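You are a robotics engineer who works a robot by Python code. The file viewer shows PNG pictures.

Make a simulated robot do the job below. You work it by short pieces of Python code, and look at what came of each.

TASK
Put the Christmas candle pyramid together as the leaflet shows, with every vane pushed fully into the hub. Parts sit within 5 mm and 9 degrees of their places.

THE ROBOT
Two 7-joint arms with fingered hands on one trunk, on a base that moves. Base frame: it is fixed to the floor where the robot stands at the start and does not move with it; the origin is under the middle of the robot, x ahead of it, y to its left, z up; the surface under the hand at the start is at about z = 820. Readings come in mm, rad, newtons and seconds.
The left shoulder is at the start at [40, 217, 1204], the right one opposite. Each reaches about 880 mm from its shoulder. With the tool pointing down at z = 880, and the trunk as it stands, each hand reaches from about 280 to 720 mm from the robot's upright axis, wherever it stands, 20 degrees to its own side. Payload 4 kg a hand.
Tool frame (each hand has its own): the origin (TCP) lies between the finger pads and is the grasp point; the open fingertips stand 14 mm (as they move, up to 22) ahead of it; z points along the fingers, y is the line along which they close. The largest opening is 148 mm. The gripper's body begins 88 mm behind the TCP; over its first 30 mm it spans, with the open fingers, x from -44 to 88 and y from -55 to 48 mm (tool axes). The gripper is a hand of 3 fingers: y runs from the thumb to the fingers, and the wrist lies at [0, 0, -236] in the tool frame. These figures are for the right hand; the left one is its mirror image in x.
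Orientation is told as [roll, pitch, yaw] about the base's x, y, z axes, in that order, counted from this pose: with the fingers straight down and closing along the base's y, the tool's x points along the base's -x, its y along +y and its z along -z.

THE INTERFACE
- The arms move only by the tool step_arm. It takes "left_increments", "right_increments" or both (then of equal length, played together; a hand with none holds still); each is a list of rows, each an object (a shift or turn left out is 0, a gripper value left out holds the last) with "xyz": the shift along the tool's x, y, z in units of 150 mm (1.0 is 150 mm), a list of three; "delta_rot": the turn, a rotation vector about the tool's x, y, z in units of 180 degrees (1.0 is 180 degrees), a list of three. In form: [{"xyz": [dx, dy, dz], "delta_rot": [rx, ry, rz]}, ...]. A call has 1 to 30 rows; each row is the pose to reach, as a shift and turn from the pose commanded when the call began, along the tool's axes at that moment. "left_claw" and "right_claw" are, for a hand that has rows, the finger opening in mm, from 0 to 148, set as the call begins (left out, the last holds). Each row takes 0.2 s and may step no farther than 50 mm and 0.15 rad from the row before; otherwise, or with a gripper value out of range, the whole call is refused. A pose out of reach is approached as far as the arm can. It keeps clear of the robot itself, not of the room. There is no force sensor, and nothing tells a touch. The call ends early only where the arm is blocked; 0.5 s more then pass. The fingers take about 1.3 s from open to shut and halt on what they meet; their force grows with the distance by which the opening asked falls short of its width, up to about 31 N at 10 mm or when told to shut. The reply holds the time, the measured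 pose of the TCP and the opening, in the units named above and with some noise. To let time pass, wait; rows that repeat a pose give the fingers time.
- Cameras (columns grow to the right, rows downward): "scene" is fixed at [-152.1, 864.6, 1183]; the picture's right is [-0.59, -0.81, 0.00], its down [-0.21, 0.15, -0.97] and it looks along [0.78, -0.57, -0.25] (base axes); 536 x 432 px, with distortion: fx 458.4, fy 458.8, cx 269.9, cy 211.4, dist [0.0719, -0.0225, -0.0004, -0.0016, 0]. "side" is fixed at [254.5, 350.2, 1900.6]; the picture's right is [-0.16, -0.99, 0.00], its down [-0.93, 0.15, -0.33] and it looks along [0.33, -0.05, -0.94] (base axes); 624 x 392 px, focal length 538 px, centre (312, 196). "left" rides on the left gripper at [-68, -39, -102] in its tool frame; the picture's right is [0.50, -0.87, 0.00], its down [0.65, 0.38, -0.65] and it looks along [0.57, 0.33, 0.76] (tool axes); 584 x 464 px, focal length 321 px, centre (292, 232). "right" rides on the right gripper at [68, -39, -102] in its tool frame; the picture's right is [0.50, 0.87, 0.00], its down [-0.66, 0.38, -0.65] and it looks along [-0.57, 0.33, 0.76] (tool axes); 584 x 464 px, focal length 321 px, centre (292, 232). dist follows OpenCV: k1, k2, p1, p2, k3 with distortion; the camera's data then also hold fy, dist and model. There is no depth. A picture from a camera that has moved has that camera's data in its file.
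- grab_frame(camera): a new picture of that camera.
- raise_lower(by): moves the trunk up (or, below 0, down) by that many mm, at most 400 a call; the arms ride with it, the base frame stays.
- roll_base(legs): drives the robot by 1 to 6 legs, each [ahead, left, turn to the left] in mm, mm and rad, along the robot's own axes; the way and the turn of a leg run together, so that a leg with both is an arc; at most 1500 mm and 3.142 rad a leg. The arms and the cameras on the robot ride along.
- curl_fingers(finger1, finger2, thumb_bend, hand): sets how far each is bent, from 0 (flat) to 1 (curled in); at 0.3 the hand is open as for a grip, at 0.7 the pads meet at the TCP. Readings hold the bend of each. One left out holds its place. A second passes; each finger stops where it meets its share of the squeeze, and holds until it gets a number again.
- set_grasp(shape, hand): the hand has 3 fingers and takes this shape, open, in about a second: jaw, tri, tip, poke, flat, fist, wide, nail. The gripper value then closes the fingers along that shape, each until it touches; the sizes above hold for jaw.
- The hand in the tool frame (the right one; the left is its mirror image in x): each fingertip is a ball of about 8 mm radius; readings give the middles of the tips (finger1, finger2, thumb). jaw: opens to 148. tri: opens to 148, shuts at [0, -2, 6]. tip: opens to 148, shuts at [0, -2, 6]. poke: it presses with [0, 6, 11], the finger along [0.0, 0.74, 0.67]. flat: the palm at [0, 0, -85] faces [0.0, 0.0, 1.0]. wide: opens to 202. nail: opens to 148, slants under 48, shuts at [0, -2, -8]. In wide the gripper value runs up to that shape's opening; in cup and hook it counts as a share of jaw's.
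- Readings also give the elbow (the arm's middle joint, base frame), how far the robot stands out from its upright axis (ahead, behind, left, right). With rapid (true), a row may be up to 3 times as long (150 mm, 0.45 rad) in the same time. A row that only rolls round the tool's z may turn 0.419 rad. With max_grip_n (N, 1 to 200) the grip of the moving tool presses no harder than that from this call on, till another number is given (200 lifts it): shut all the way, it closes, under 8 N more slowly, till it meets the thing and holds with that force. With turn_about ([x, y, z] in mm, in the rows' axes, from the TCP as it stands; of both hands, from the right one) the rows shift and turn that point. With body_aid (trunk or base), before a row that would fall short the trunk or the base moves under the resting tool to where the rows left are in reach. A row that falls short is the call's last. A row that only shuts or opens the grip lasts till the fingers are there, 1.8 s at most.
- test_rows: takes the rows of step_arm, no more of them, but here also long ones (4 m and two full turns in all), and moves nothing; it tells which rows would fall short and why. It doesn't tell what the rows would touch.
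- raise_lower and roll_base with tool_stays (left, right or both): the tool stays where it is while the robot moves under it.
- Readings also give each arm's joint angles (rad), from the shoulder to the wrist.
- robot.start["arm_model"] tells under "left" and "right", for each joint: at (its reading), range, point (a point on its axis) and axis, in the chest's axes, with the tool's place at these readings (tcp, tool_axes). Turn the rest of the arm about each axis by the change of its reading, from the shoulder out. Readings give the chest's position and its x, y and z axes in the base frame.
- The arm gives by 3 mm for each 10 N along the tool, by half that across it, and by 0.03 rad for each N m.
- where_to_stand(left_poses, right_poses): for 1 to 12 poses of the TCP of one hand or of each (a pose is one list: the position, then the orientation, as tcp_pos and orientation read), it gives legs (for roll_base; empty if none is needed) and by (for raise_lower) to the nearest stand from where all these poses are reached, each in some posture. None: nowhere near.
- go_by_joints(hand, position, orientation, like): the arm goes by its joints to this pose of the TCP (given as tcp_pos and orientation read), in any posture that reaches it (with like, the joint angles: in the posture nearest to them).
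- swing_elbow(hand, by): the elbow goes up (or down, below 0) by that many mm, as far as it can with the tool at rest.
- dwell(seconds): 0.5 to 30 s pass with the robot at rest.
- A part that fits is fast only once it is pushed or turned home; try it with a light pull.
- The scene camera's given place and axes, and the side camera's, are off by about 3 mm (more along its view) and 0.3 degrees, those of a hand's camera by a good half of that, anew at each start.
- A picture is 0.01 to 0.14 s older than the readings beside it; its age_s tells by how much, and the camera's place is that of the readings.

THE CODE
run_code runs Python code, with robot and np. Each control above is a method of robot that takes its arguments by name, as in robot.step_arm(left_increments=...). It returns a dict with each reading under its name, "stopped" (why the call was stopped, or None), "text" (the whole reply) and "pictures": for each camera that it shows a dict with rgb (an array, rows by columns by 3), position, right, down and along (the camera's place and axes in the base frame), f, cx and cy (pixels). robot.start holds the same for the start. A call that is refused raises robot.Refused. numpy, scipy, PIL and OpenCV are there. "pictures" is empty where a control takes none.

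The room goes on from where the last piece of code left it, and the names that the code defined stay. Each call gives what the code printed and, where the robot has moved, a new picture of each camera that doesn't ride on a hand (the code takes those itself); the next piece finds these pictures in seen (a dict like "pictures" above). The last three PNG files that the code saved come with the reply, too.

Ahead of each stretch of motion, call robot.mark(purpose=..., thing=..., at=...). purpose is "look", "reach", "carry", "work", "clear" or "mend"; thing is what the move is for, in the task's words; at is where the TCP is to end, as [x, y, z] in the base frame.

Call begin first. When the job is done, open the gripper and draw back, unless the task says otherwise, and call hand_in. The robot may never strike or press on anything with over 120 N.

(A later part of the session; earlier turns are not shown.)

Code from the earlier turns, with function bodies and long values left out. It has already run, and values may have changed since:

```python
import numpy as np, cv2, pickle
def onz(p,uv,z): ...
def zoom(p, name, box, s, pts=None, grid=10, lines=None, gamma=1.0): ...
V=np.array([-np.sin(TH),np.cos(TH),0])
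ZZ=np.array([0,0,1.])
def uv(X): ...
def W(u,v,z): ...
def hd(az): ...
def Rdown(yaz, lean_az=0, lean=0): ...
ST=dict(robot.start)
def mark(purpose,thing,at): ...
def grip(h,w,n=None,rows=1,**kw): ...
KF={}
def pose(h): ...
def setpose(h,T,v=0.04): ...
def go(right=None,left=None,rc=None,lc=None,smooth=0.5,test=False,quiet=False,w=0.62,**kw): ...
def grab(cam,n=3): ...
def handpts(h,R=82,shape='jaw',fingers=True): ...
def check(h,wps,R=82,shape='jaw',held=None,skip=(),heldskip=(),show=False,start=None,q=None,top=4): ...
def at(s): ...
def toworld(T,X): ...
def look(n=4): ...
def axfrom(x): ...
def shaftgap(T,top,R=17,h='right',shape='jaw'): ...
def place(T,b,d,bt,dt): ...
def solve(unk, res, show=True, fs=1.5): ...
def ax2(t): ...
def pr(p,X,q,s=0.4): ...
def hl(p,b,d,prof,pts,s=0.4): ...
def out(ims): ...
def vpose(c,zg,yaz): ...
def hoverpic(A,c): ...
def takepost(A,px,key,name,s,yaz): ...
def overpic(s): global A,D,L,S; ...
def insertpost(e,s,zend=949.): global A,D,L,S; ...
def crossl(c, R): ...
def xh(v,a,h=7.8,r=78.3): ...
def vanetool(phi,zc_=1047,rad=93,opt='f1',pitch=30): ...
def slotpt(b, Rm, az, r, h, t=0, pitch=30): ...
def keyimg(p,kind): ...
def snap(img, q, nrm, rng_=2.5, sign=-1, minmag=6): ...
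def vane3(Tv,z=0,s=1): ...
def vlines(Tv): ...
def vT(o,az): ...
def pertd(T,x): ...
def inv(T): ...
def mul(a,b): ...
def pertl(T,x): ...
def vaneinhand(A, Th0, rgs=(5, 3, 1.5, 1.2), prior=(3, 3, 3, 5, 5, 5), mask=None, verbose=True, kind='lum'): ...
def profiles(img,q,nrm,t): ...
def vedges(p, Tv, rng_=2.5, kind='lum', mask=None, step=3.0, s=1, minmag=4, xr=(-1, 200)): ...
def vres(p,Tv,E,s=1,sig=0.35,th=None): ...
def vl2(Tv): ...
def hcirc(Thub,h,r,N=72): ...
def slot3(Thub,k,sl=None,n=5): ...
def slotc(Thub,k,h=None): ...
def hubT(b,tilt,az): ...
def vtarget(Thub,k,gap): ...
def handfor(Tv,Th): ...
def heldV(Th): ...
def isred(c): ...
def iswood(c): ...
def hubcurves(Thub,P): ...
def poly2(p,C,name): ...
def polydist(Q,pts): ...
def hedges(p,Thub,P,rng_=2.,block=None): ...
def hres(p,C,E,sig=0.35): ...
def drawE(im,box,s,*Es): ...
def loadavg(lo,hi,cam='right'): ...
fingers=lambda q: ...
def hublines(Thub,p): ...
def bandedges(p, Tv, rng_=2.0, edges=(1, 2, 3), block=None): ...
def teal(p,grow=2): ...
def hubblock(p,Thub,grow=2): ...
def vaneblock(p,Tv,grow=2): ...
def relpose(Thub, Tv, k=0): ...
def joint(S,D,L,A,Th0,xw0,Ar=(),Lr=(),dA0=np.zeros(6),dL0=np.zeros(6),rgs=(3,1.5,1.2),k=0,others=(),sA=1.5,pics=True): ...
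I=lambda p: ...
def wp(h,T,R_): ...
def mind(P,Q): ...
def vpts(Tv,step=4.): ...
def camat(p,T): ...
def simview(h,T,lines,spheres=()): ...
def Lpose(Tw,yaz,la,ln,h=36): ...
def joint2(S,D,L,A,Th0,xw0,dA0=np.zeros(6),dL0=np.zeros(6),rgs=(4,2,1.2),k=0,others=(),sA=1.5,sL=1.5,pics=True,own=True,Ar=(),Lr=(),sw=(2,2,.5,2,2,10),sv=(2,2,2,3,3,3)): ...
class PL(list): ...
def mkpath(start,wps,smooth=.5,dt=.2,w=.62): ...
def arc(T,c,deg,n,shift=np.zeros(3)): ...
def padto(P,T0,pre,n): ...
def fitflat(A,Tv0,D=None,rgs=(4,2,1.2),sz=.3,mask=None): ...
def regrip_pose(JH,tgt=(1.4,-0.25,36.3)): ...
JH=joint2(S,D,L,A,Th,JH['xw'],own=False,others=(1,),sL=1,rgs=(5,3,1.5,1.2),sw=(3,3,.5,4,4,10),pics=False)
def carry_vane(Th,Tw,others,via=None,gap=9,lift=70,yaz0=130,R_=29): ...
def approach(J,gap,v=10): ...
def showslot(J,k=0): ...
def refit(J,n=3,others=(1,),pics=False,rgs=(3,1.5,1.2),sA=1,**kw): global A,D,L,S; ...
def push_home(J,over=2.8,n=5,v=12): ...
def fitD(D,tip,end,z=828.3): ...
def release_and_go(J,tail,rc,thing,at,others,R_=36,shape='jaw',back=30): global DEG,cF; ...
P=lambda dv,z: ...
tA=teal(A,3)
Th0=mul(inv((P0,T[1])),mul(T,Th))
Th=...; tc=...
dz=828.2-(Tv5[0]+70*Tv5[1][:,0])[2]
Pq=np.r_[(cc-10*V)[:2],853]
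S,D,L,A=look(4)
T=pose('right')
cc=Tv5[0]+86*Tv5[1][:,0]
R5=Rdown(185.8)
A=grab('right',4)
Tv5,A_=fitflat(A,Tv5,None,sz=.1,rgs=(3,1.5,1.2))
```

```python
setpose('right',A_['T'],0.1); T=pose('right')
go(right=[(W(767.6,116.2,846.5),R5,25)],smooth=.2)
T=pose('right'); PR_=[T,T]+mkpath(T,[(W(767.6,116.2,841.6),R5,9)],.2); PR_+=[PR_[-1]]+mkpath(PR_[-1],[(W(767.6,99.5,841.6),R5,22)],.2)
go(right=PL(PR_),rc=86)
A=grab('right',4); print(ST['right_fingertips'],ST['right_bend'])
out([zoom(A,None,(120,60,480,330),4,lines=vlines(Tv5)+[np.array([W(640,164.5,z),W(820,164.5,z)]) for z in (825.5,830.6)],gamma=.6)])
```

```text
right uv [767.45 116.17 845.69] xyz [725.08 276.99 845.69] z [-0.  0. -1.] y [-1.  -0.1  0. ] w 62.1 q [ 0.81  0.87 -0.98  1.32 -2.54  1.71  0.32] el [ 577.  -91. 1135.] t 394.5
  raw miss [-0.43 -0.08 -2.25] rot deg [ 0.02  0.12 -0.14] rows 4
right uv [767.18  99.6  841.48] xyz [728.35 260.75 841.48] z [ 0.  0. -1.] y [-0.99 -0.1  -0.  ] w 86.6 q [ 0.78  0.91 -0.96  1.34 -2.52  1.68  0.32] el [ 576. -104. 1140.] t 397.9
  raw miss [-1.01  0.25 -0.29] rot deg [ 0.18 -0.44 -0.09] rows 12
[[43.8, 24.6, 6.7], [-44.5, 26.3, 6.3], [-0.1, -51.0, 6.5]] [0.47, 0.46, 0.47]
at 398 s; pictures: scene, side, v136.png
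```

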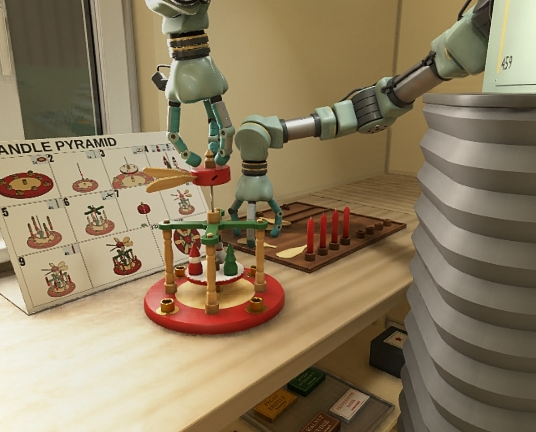

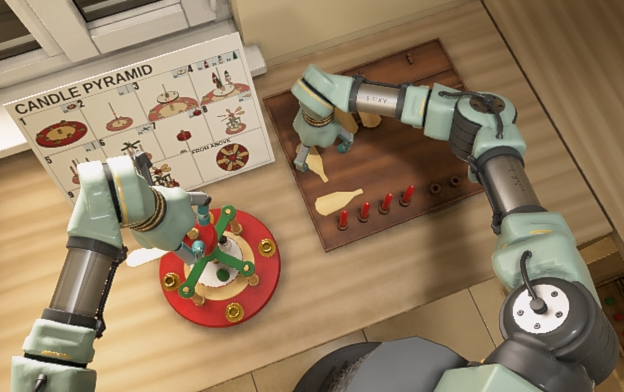

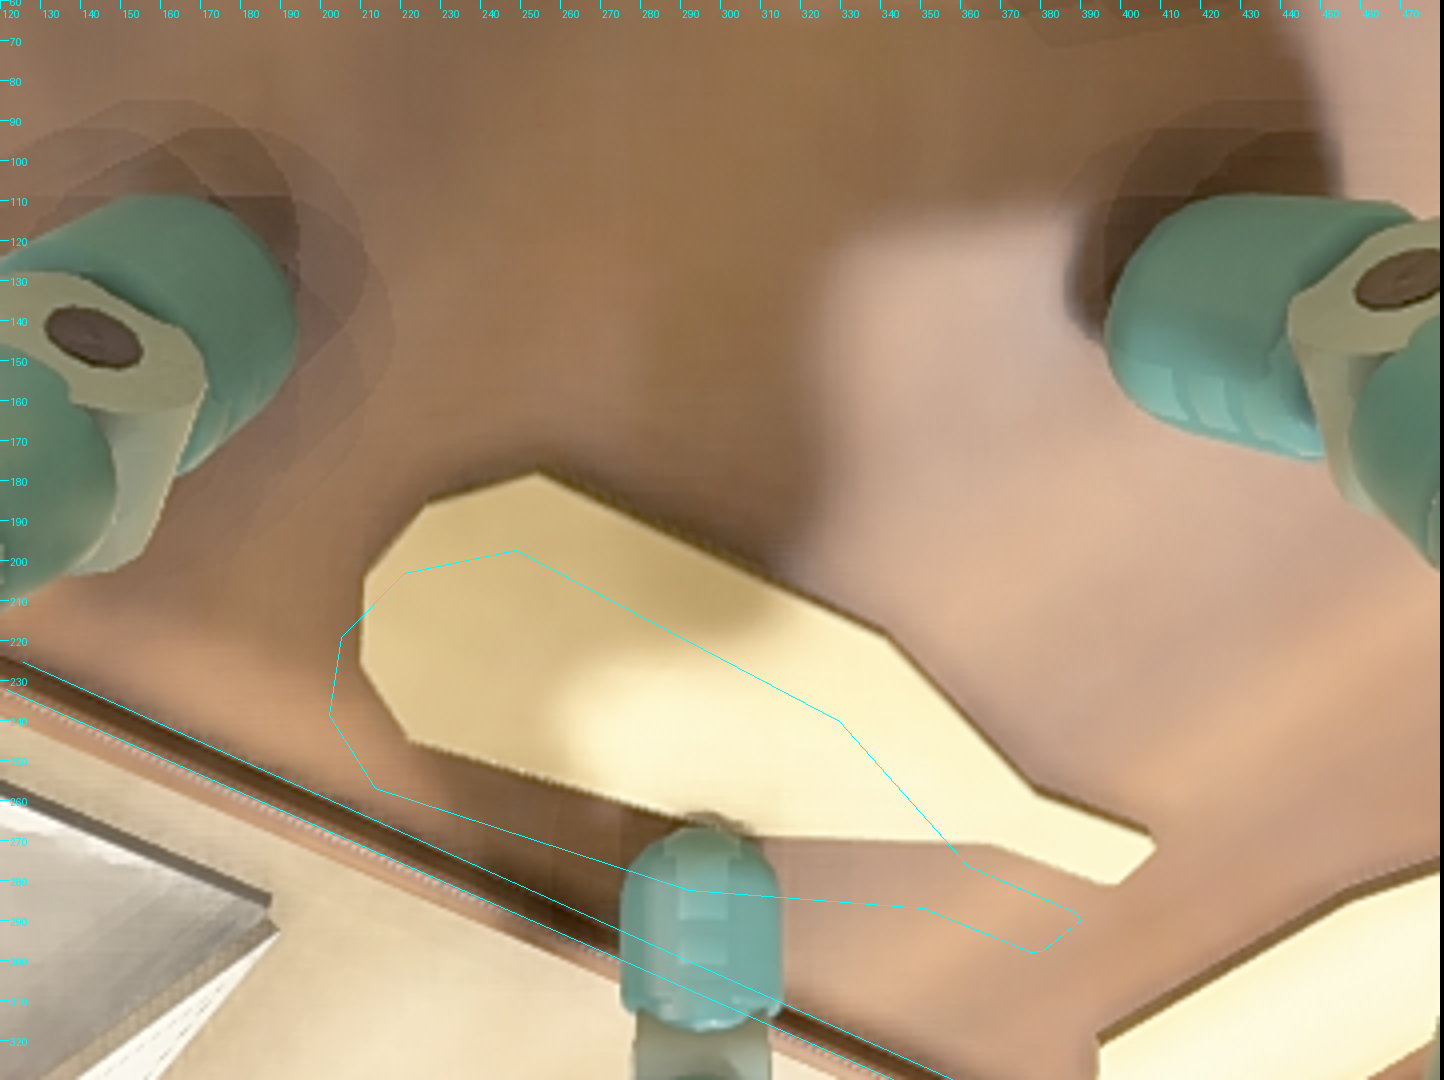

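```python
Tv5,A_=fitflat(A,vT(W(685,108,828.2),10),None,sz=.1,rgs=(8,5,3,1.5,1.2))
setpose('right',A_['T'],0.2); T=pose('right'); d=uv(Tv5[1][:,0]); az=np.degrees(np.arctan2(d[1],d[0])); R5=Rdown(az+180)
cc=Tv5[0]+84.3*Tv5[1][:,0]; print(uv(cc),az)
mark('reach','third vane',np.r_[cc[:2],827])
go(right=[(T[0]+[0,0,6]+2*V,T[1],30),(np.r_[cc[:2],847],R5,40)],smooth=.3)
T=pose('right')
go(right=PL([T,T]+mkpath(T,[(np.r_[cc[:2],833.5],R5,20)],.2)),rc=51)
A=grab('right',4); print(ST['right_fingertips'],ST['right_bend']); tA=teal(A,3)
Th,E,tc=vaneinhand(A,mul(inv(A['T']),Tv5),rgs=(4,2,1.2),mask=lambda q:not tA(q[None])[0],prior=(3,3,3,.5,.5,3))
out([zoom(tc,None,(150,100,450,320),6,lines=vlines(Th),gamma=.6)])
```

```text
edges 190 0 rms [np.float64(0.22)] tang tip [686.83 109.25 828.25] az 9.8 hand corr [-0.11 -0.06  0.19] [-0.  -0.1  0. ]
[769.89 123.64 828.19] 9.832158087695648
right uv [769.99 123.42 846.44] xyz [726.03 284.62 846.44] z [ 0.  0. -1.] y [-0.99 -0.17 -0.  ] w 84.6 q [ 0.84  0.86 -1.    1.3  -2.52  1.71  0.25] el [ 583.  -84. 1140.] t 399.8
  raw miss [ 0.17 -0.37 -0.96] rot deg [ 0.17 -0.05  0.14] rows 6
right uv [770.   124.13 833.9 ] xyz [725.88 285.31 833.9 ] z [ 0.  0. -1.] y [-0.99 -0.17 -0.  ] w 50.5 q [ 0.82  0.84 -1.    1.27 -2.53  1.67  0.25] el [ 578.  -79. 1130.] t 402.5
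  raw miss [0.22 1.04 0.85] rot deg [ 0.08 -0.09  0.1 ] rows 7
[[28.8, 16.2, -6.5], [-29.1, 16.8, -7.6], [-0.4, -32.7, -6.8]] [0.59, 0.59, 0.48]
edges 176 rms px 0.18 tang tip [ 1.  84.2  5.8] x=84 at [1.3 0.2 5.9] along [ 0. -1.  0.] up [-0. -0. -1.] sd [0.12 0.2  0.37 0.39 0.24 0.15]
at 402 s; pictures: scene, side, v137.png
```

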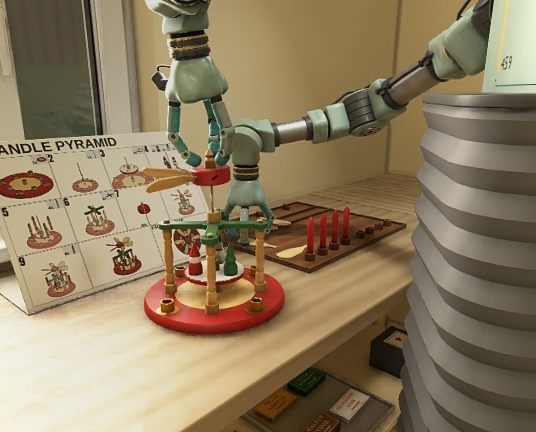

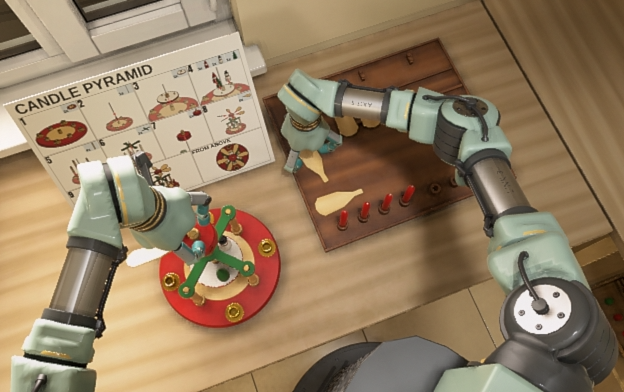

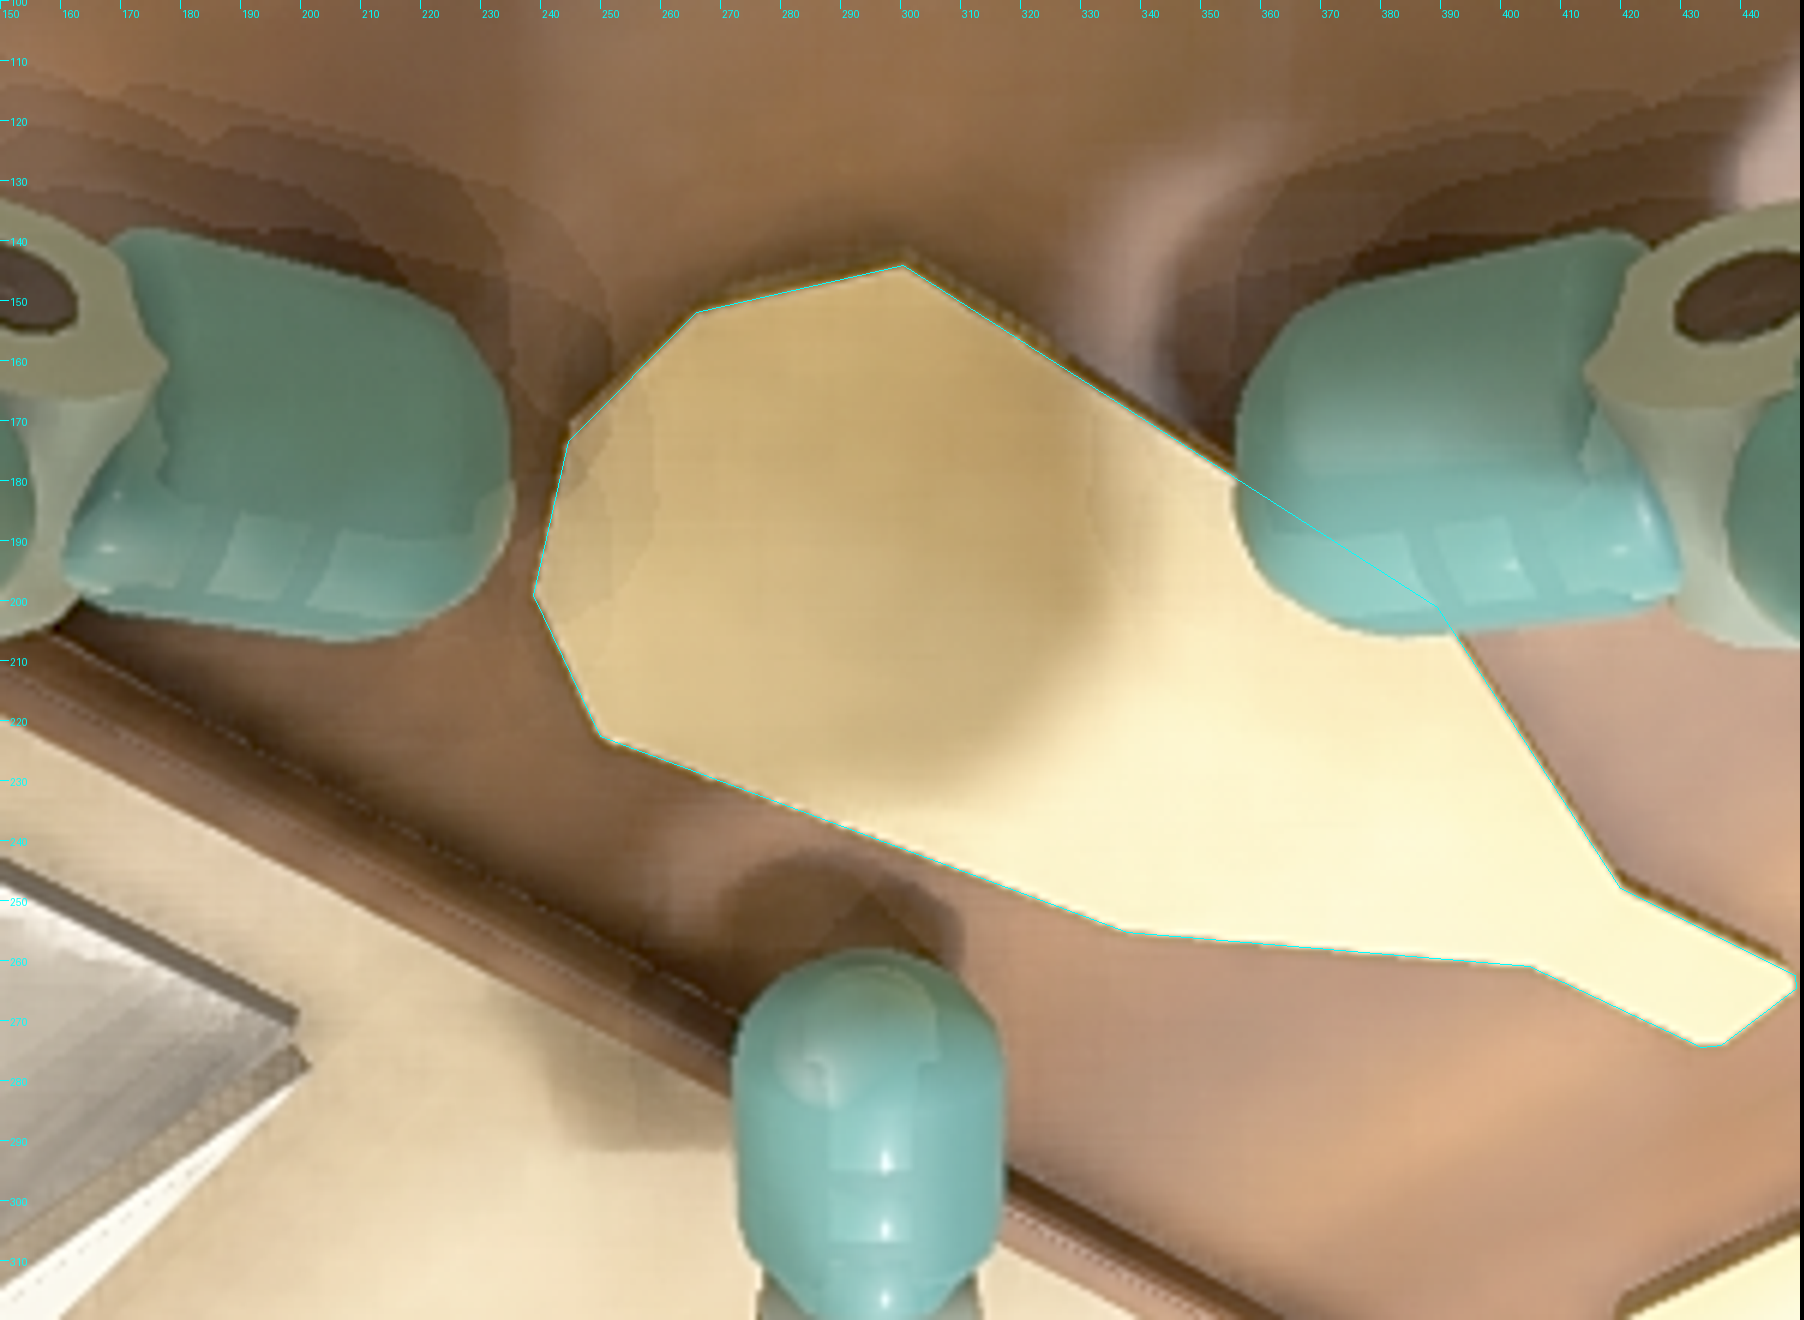

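```python
T=pose('right'); P0=toworld(T,[1.2,0,8.4])[0]
go(right=[(P0,T[1],14)],smooth=.2)
grip('right',30,5)
A0=grab('right',3); tA=teal(A0,3); Th1,E,tc0=vaneinhand(A0,(Th[0]-[1.2,0,8],Th[1]),rgs=(6,4,2,1.2),mask=lambda q:not tA(q[None])[0],prior=(3,3,3,3,3,3))
out([zoom(tc0,None,(150,100,480,320),5,lines=vlines(Th1),gamma=.6)])
```

```text
right uv [770.83 123.31 826.37] xyz [726.87 284.69 826.37] z [ 0.  0. -1.] y [-0.98 -0.17 -0.  ] w 50.2 q [ 0.81  0.83 -0.99  1.25 -2.52  1.66  0.24] el [ 576.  -77. 1130.] t 403.7
  raw miss [1.47 0.85 2.04] rot deg [ 0.09 -0.    0.15] rows 4
right width 41.5 tips [[25.1, 13.4, -7.9], [-25.3, 14.0, -7.9], [0.8, -28.8, -9.1]] bend [0.63, 0.63, 0.51] t 404.5
edges 142 rms px 0.19 tang tip [ 0.3 84.3 -1.7] x=84 at [-1.1  0.4 -1.6] along [-0.02 -1.    0.  ] up [-0. -0. -1.] sd [0.18 0.3  0.49 0.51 0.29 0.19]
at 405 s; pictures: scene, side, v138.png
```

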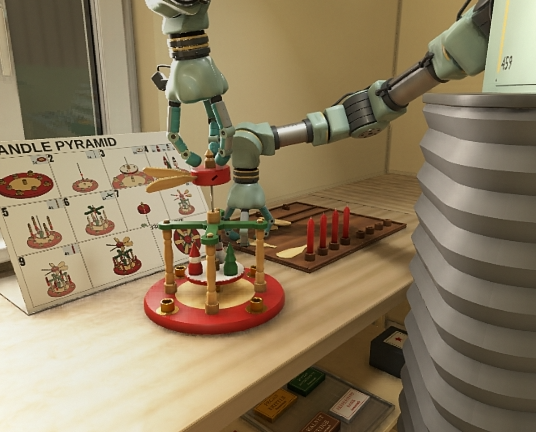

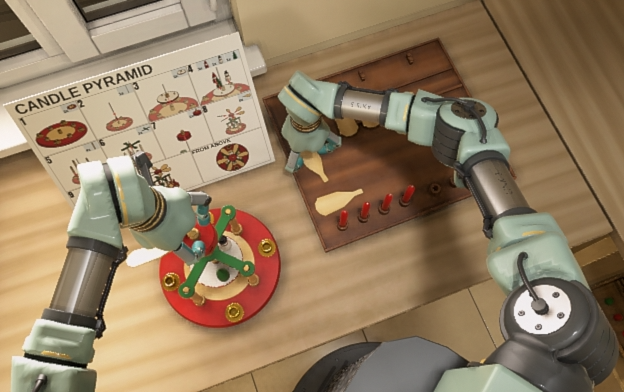

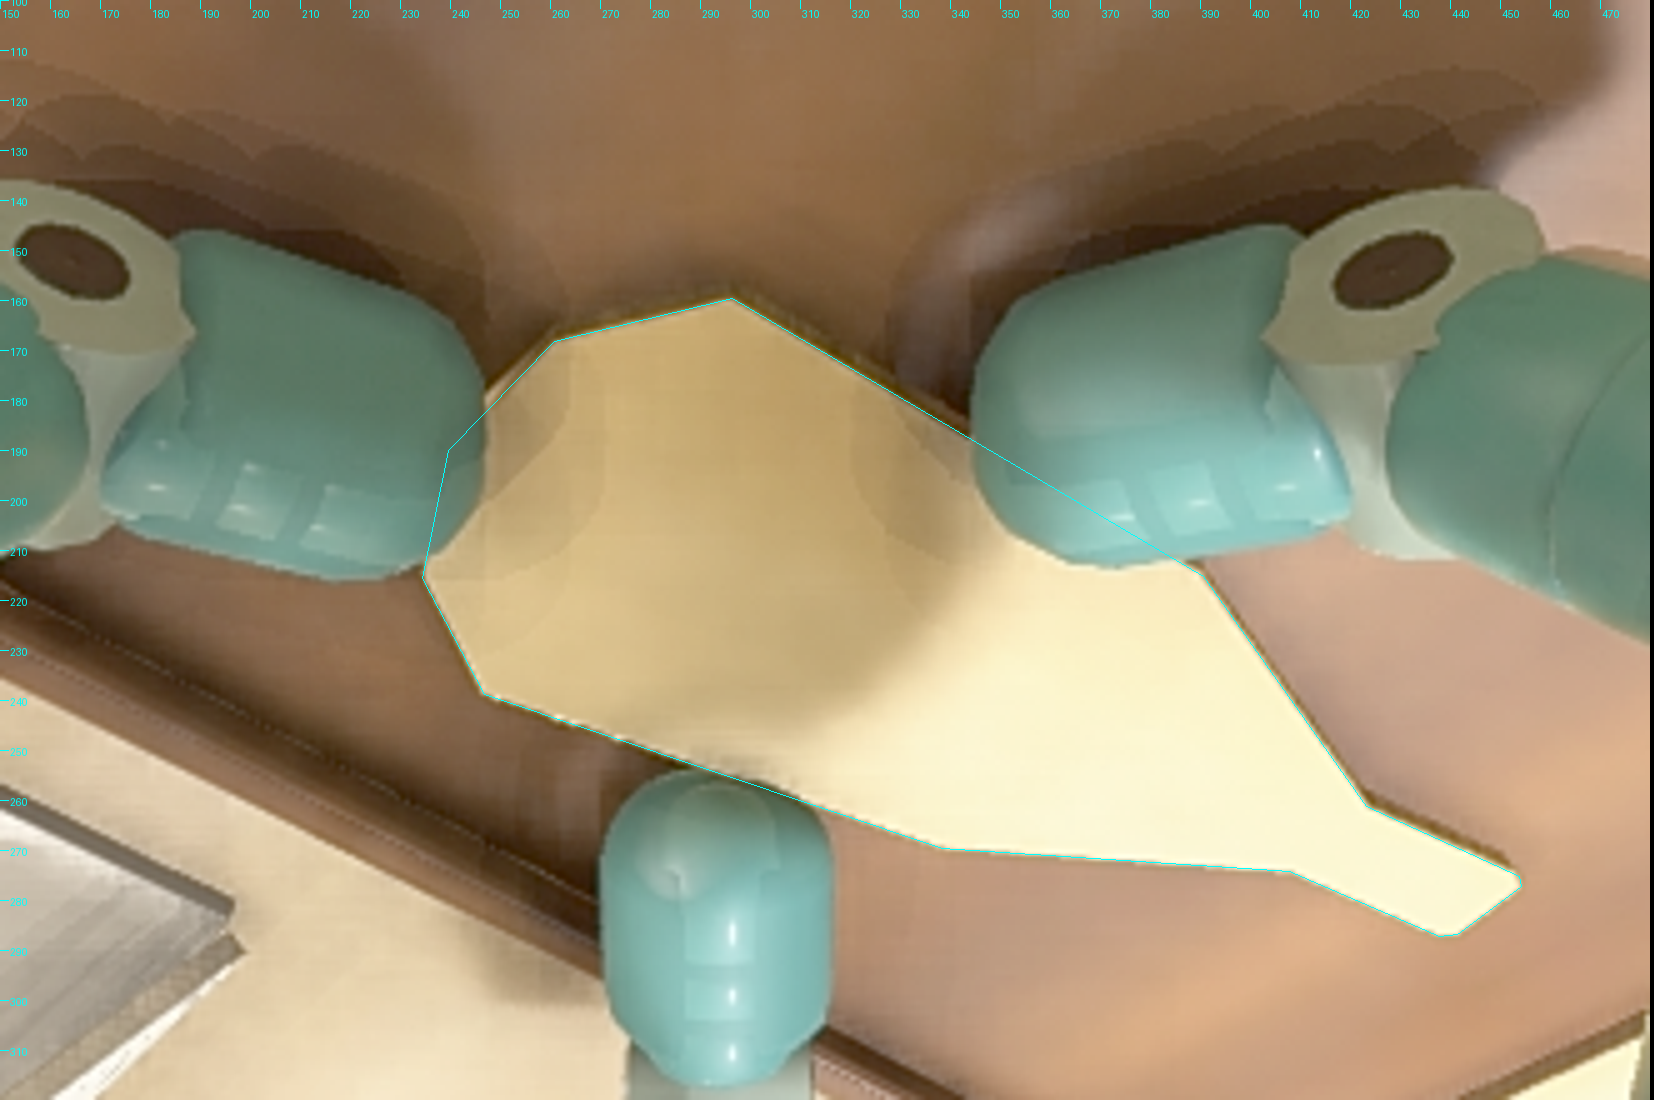

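```python
T=pose('right'); mark('carry','third vane',handfor(vtarget(JH['Tw'],0,-19),Th1)[0])
go(right=[(T[0]+16*ZZ,T[1],25)],smooth=.2)
A0=grab('right',3); tA=teal(A0,3); print(ST['right_fingertips'])
Th2,E,tc0=vaneinhand(A0,Th1,rgs=(6,4,2,1.2),mask=lambda q:not tA(q[None])[0],prior=(3,3,3,3,3,3))
out([zoom(tc0,None,(150,100,480,320),5,lines=vlines(Th2),gamma=.6)])
```

```text
right uv [771.02 123.57 841.63] xyz [727.   284.99 841.63] z [ 0.  0. -1.] y [-0.99 -0.17 -0.  ] w 41.8 q [ 0.83  0.85 -1.    1.29 -2.52  1.69  0.25] el [ 578.  -79. 1133.] t 405.8
  raw miss [ 0.41  0.87 -1.29] rot deg [ 0.02 -0.08 -0.07] rows 5
[[25.1, 13.4, -7.9], [-25.3, 14.0, -7.9], [-0.1, -28.5, -8.5]]
edges 159 rms px 0.21 tang tip [ 0.3 84.3 -3. ] x=84 at [-1.   0.3 -1.6] along [-0.02 -1.    0.02] up [-0.01 -0.02 -1.  ] sd [0.18 0.31 0.5  0.54 0.3  0.2 ]
at 406 s; pictures: scene, side, v139.png
```

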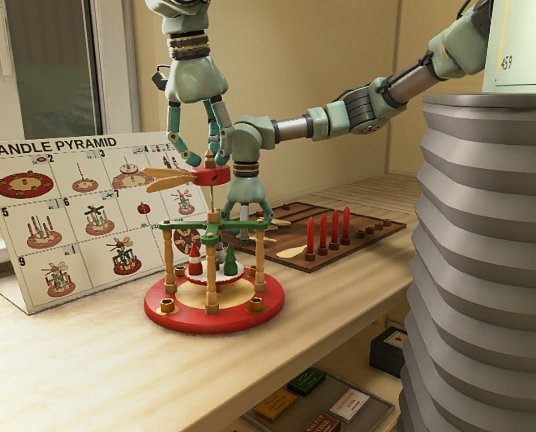

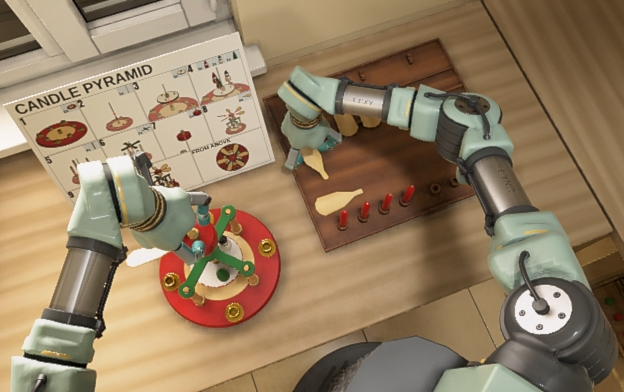

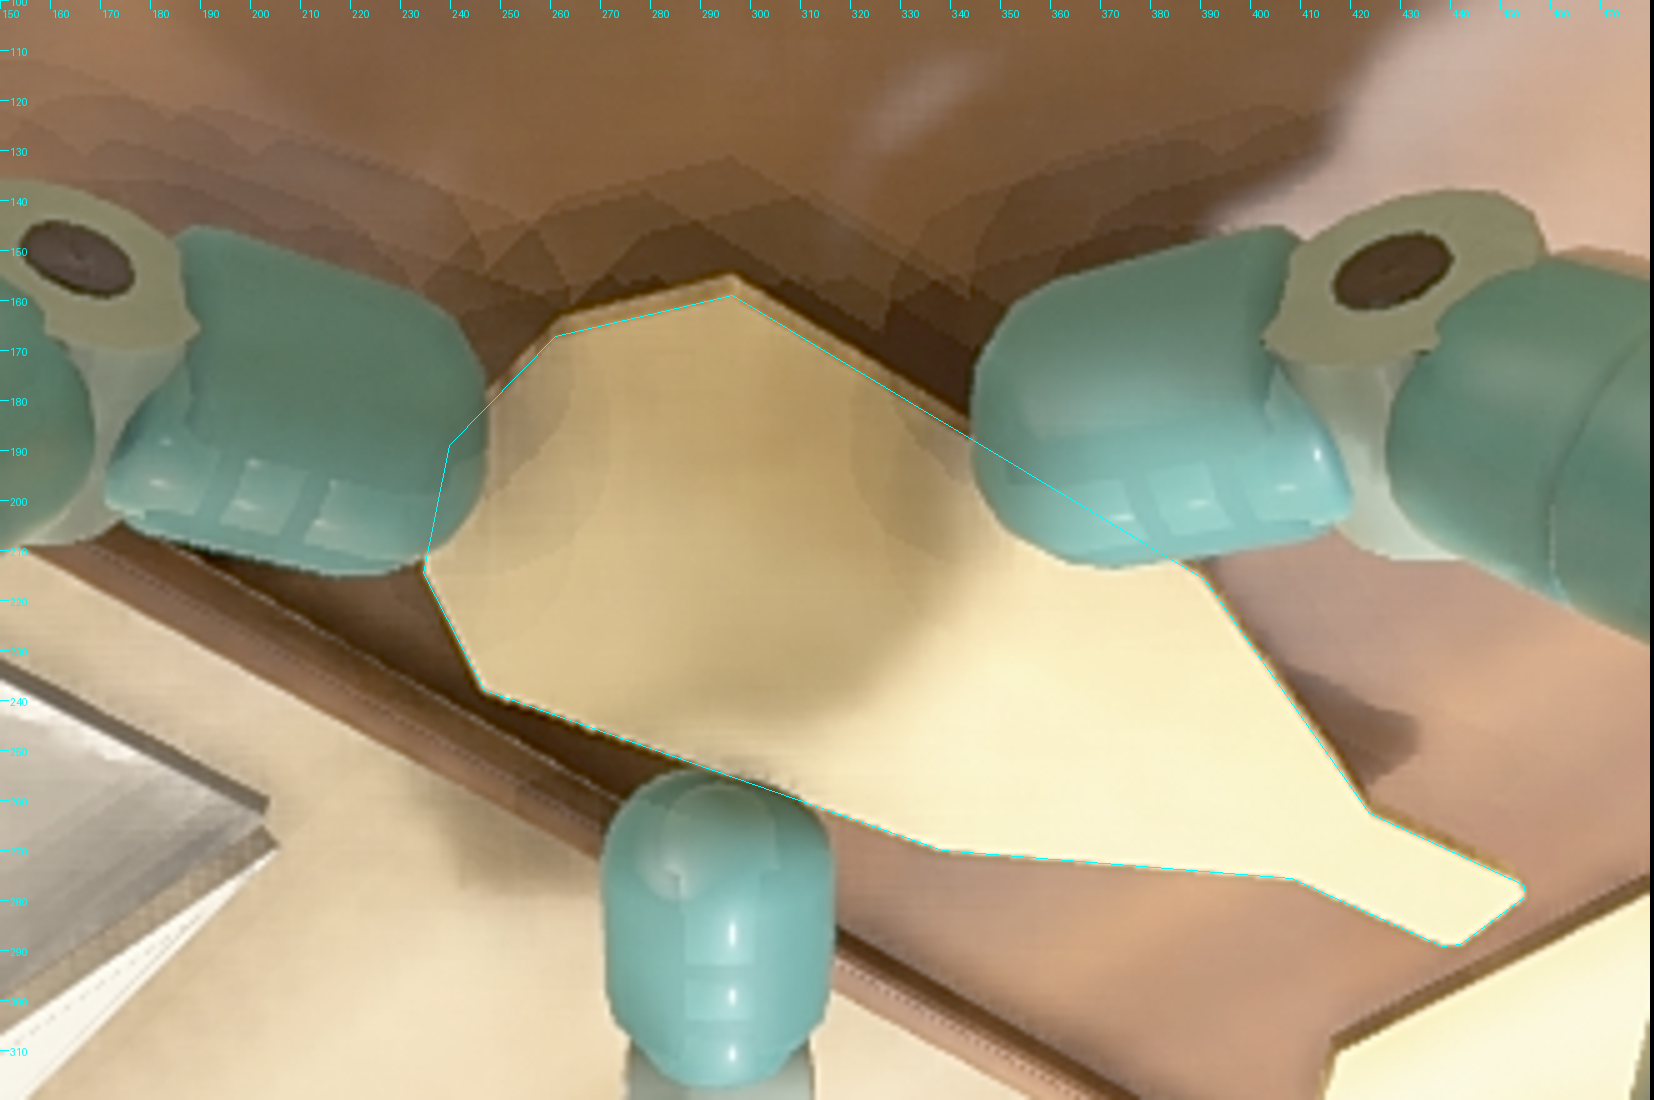

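```python
S,D,L,A=look(4); Th=Th2
JH=joint2(S,D,L,A,Th,np.array([599,376,1032.7,3,6,330.]),own=False,others=(1,2),sL=1,rgs=(8,5,3,1.5,1.2),sw=(3,3,.5,4,4,10))
def wps_(h,T,R_,shape): P=handpts(h,R_,shape); return np.c_[toworld(T,P[:,:3]),P[:,3]]
def carry_vane(Th,Tw,others,head,gap=9,R_=29,shape='jaw',TL=None):
    T=pose('right')
    T1=handfor(vtarget(Tw,0,gap),Th); T2=handfor(vtarget(Tw,0,22),Th); T3=handfor(vtarget(Tw,0,55),Th)
    wps=head+[(T3[0]+[0,0,10]+18*hd(240),T3[1],220),(*T2,120),(*T1,30)]
    P=mkpath(T,wps); HL=wp('left',TL or pose('left'),23); VV=np.vstack([vpts(vtarget(Tw,j,-19)) for j in others]); P2=P+[handfor(vtarget(Tw,0,-22),Th)]
    print('rows',len(P),'hands',[mind(wps_('right',a,R_,shape),HL)[0] for a in P2[-3:]],'hand-vanes',min(mind(wps_('right',a,R_,shape),VV)[0] for a in P2),'vane-vanes',min(mind(vpts(mul(a,Th),8),VV)[0] for a in P[-14:]))
    check('right',wps,R=R_,shape=shape,held=heldV(Th),top=7,heldskip=('table',))
    return P
setpose('left',JH['L']['T'],0.1); TLg=regrip_pose(JH); T=pose('right'); TL=pose('left')
PR_=carry_vane(Th,JH['Tw'],(1,2),[(T[0]+[0,0,60],T[1],120),(W(790,170,1005),Rdown(168,240,18),200)],shape='nail',TL=TLg)
PL_=padto(mkpath(TL,[(*TLg,6)],.2),TL,0,len(PR_)); print(go(right=PL(PR_),left=PL_,test=True))
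```

```text
n 0 0 {} {'body': 93, 'cone': 3, 'stem': 10} {'body': 26, 's3': 12} rms [None, None, None, 0.34, 0.35, 0.37, None]
dA [0. 0. 0.] dL [ 0.39  0.61 -0.2 ] hub [ 600.04  376.89 1032.5     2.11    7.07  328.53] in hand [ 0.3 84.3 -3. ] [-0.02 -1.    0.02] [-0.01 -0.02 -1.  ]
left tips centre in hub frame [ 1.32 -1.19 40.46]
rows 17 hands [40.3, 39.3, 13.3] hand-vanes 46.0 vane-vanes 42.0
clear: [(('held', 'hubm'), 5, 16), (('hand', 'table'), 20, 0), (('held', 'fin'), 29, 16), (('held', 'shaft'), 35, 16), (('hand', 'leaflet'), 46, 4), (('held', 'leaflet'), 46, 0), (('hand', 'qA'), 64, 16)] q [ 1.25  0.89 -1.29  1.94 -2.52  1.49  1.79] err 0.0
17 rows: ok
True
at 406 s; pictures: scene, side, v140.png
```

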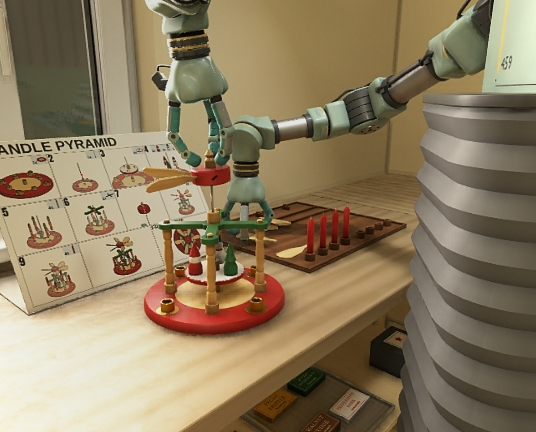

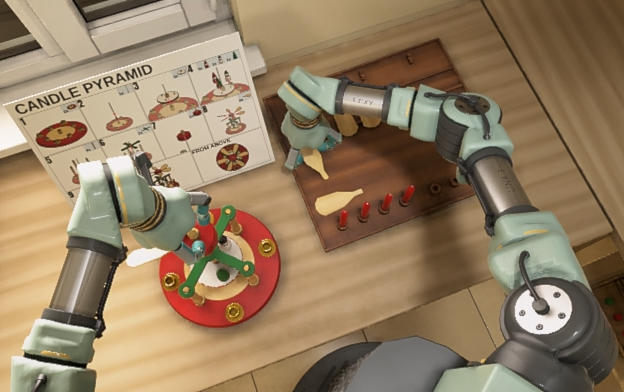

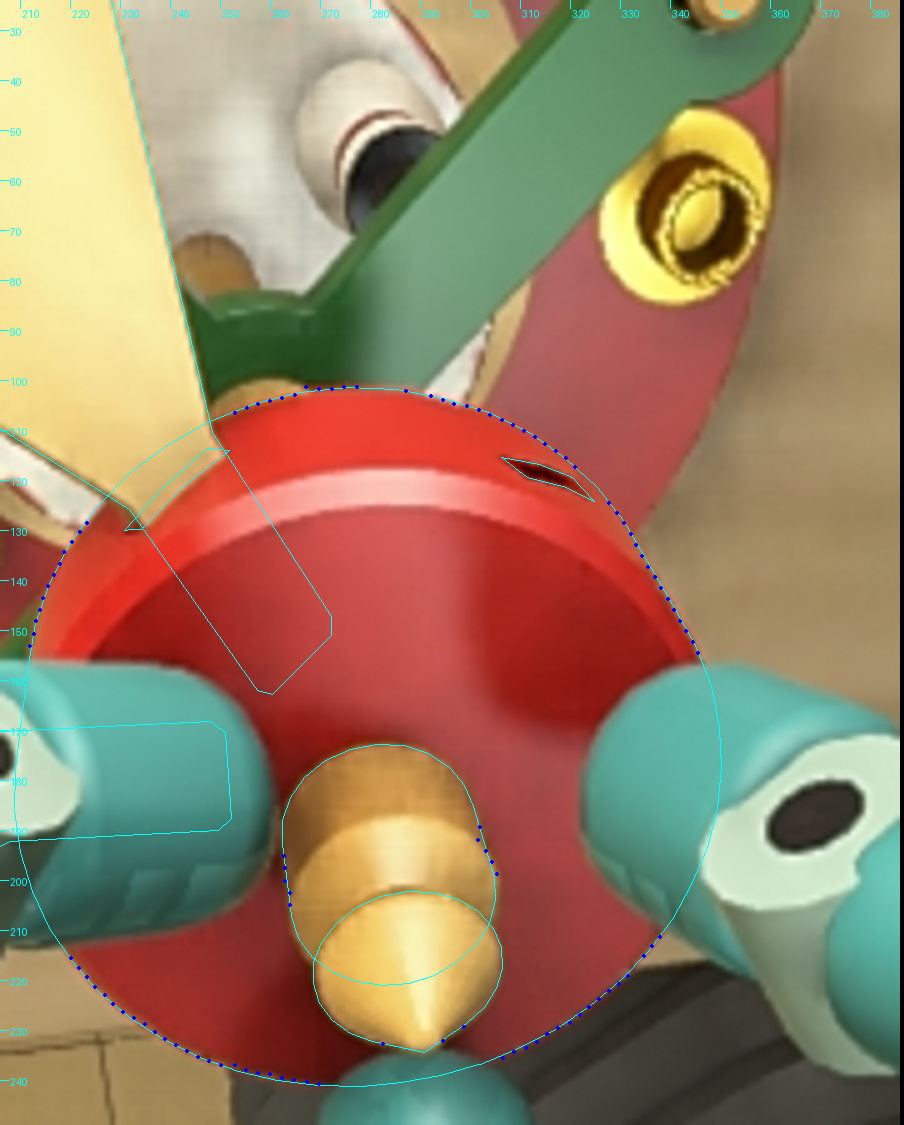

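```python
TLg=regrip_pose(JH,(1.4,-0.6,37.0)); PL_=padto(mkpath(TL,[(*TLg,6)],.2),TL,0,len(PR_))
go(right=PL(PR_),left=PL_)
S,D,L,A=look(6); tA=teal(A,3)
Th,E,tc=vaneinhand(A,Th,rgs=(6,3,1.5,1.2),mask=lambda q:not tA(q[None])[0])
OT=(1,2)
J=joint2(S,D,L,A,Th,JH['xw'],others=OT,sL=1,sA=2,rgs=(8,5,3,1.5,1.2),sw=(1,1,.5,2,2,3))
```

```text
right uv [ 706.11  311.97 1045.2 ] xyz [ 623.44  455.23 1045.2 ] z [ 0.29  0.41 -0.86] y [-0.84  0.54 -0.03] w 42.1 q [ 1.01  0.81 -0.94  1.95 -2.7   1.74  1.58] el [ 602.  -53. 1175.] t 409.5
  raw miss [-0.76  0.25 -1.6 ] rot deg [-0.35  0.12 -0.17] rows 17
left uv [ 601.43  379.12 1074.99] xyz [ 506.86  498.54 1074.99] z [ 0.   -0.2  -0.98] y [-0.5   0.85 -0.17] w 30.0 q [ 1.58 -0.03 -1.56  1.14 -1.95  1.78 -1.05] el [ 343.  546. 1306.] t 409.5
  raw miss [-0.77 -1.03 -1.04] rot deg [-0.03  0.11 -0.06] rows 17
edges 155 rms px 0.26 tang tip [-0.  84.7 -2.5] x=84 at [-1.6  0.7 -0.6] along [-0.02 -1.    0.02] up [-0.01 -0.02 -1.  ] sd [0.18 0.32 0.52 0.56 0.31 0.2 ]
n 156 66 {'body': 13, 's0': 23} {'body': 89, 'cone': 2, 'stem': 9} {'body': 26, 's3': 12} rms [0.31, 0.56, 0.42, 0.37, 0.4, 0.33, None]
dA [ 1.03 -2.77  0.44] dL [-0.26 -0.14 -0.02] hub [ 599.78  376.99 1032.54    2.98    7.34  328.54] in hand [-0.  84.8 -2.5] [-0.02 -1.    0.03] [-0.01 -0.03 -1.  ]
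left tips centre in hub frame [ 1.25 -1.47 36.54]
gap, along, across | pitch, nod, yaw: [10.22 -1.62 -0.57  0.07  0.04  0.24] +- [0.19 0.14 0.17 0.43 0.32 0.3 ]
at 410 s; pictures: scene, side, v141.png
```

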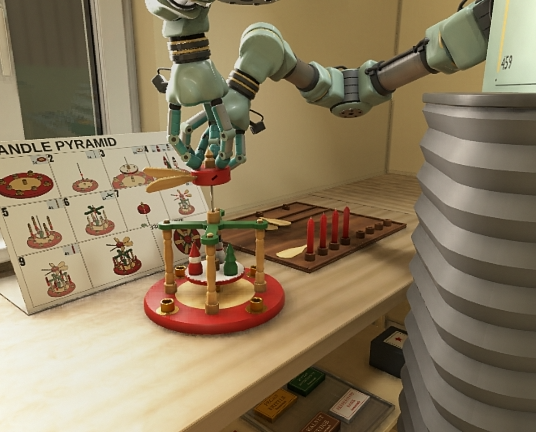

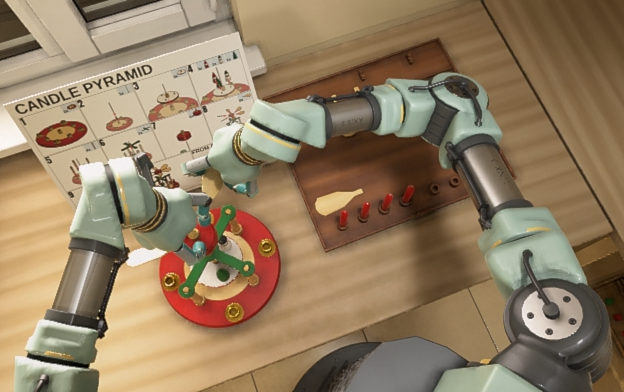

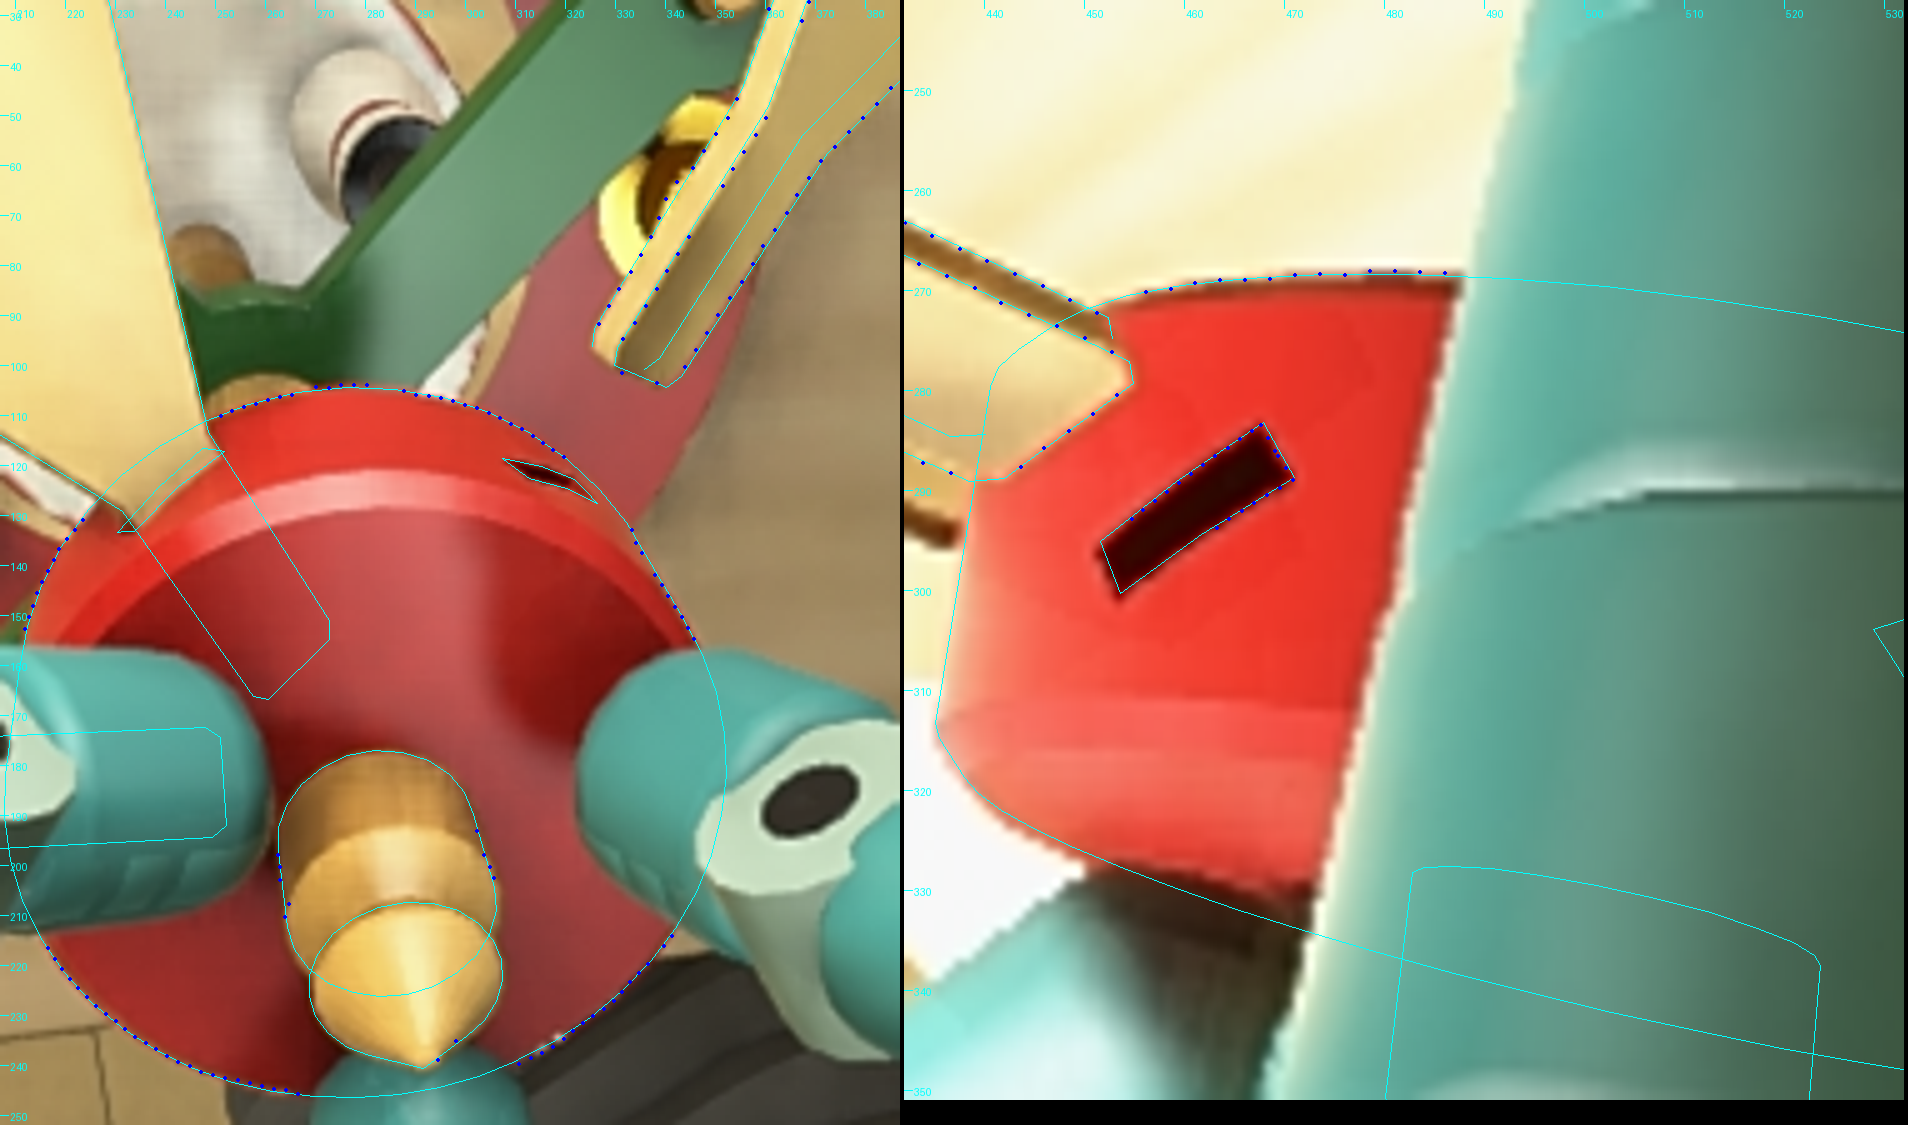

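```python
approach(J,2.0,14)
J=refit(J,4,others=OT,rgs=(4,2,1.2)); showslot(J)
```

```text
right uv [ 700.89  315.17 1046.43] xyz [ 617.66  457.24 1046.43] z [ 0.29  0.41 -0.86] y [-0.84  0.54 -0.03] w 41.8 q [ 1.02  0.8  -0.95  1.97 -2.71  1.76  1.59] el [ 604.  -48. 1174.] t 410.7
  raw miss [ 1.29  3.44 -0.95] rot deg [ 0.   -0.09  0.36] rows 5
n 151 84 {'body': 19, 's0': 14} {'body': 82, 'cone': 2, 'stem': 11} {'body': 25, 's3': 12} rms [0.52, 0.34, 0.55, 0.38, 0.35, 0.2, None]
dA [-0.08 -0.84  0.02] dL [-0.01  0.32  0.2 ] hub [ 599.73  377.13 1032.4     3.7     7.24  328.64] in hand [-0.8 85.3 -1.8] [-0.01 -1.    0.02] [ 0.   -0.02 -1.  ]
left tips centre in hub frame [ 1.06 -1.31 36.71]
gap, along, across | pitch, nod, yaw: [ 1.73  0.78 -0.58  0.62 -0.63 -0.25] +- [0.19 0.12 0.15 0.39 0.3  0.29]
at 411 s; pictures: scene, side, v142.png
```

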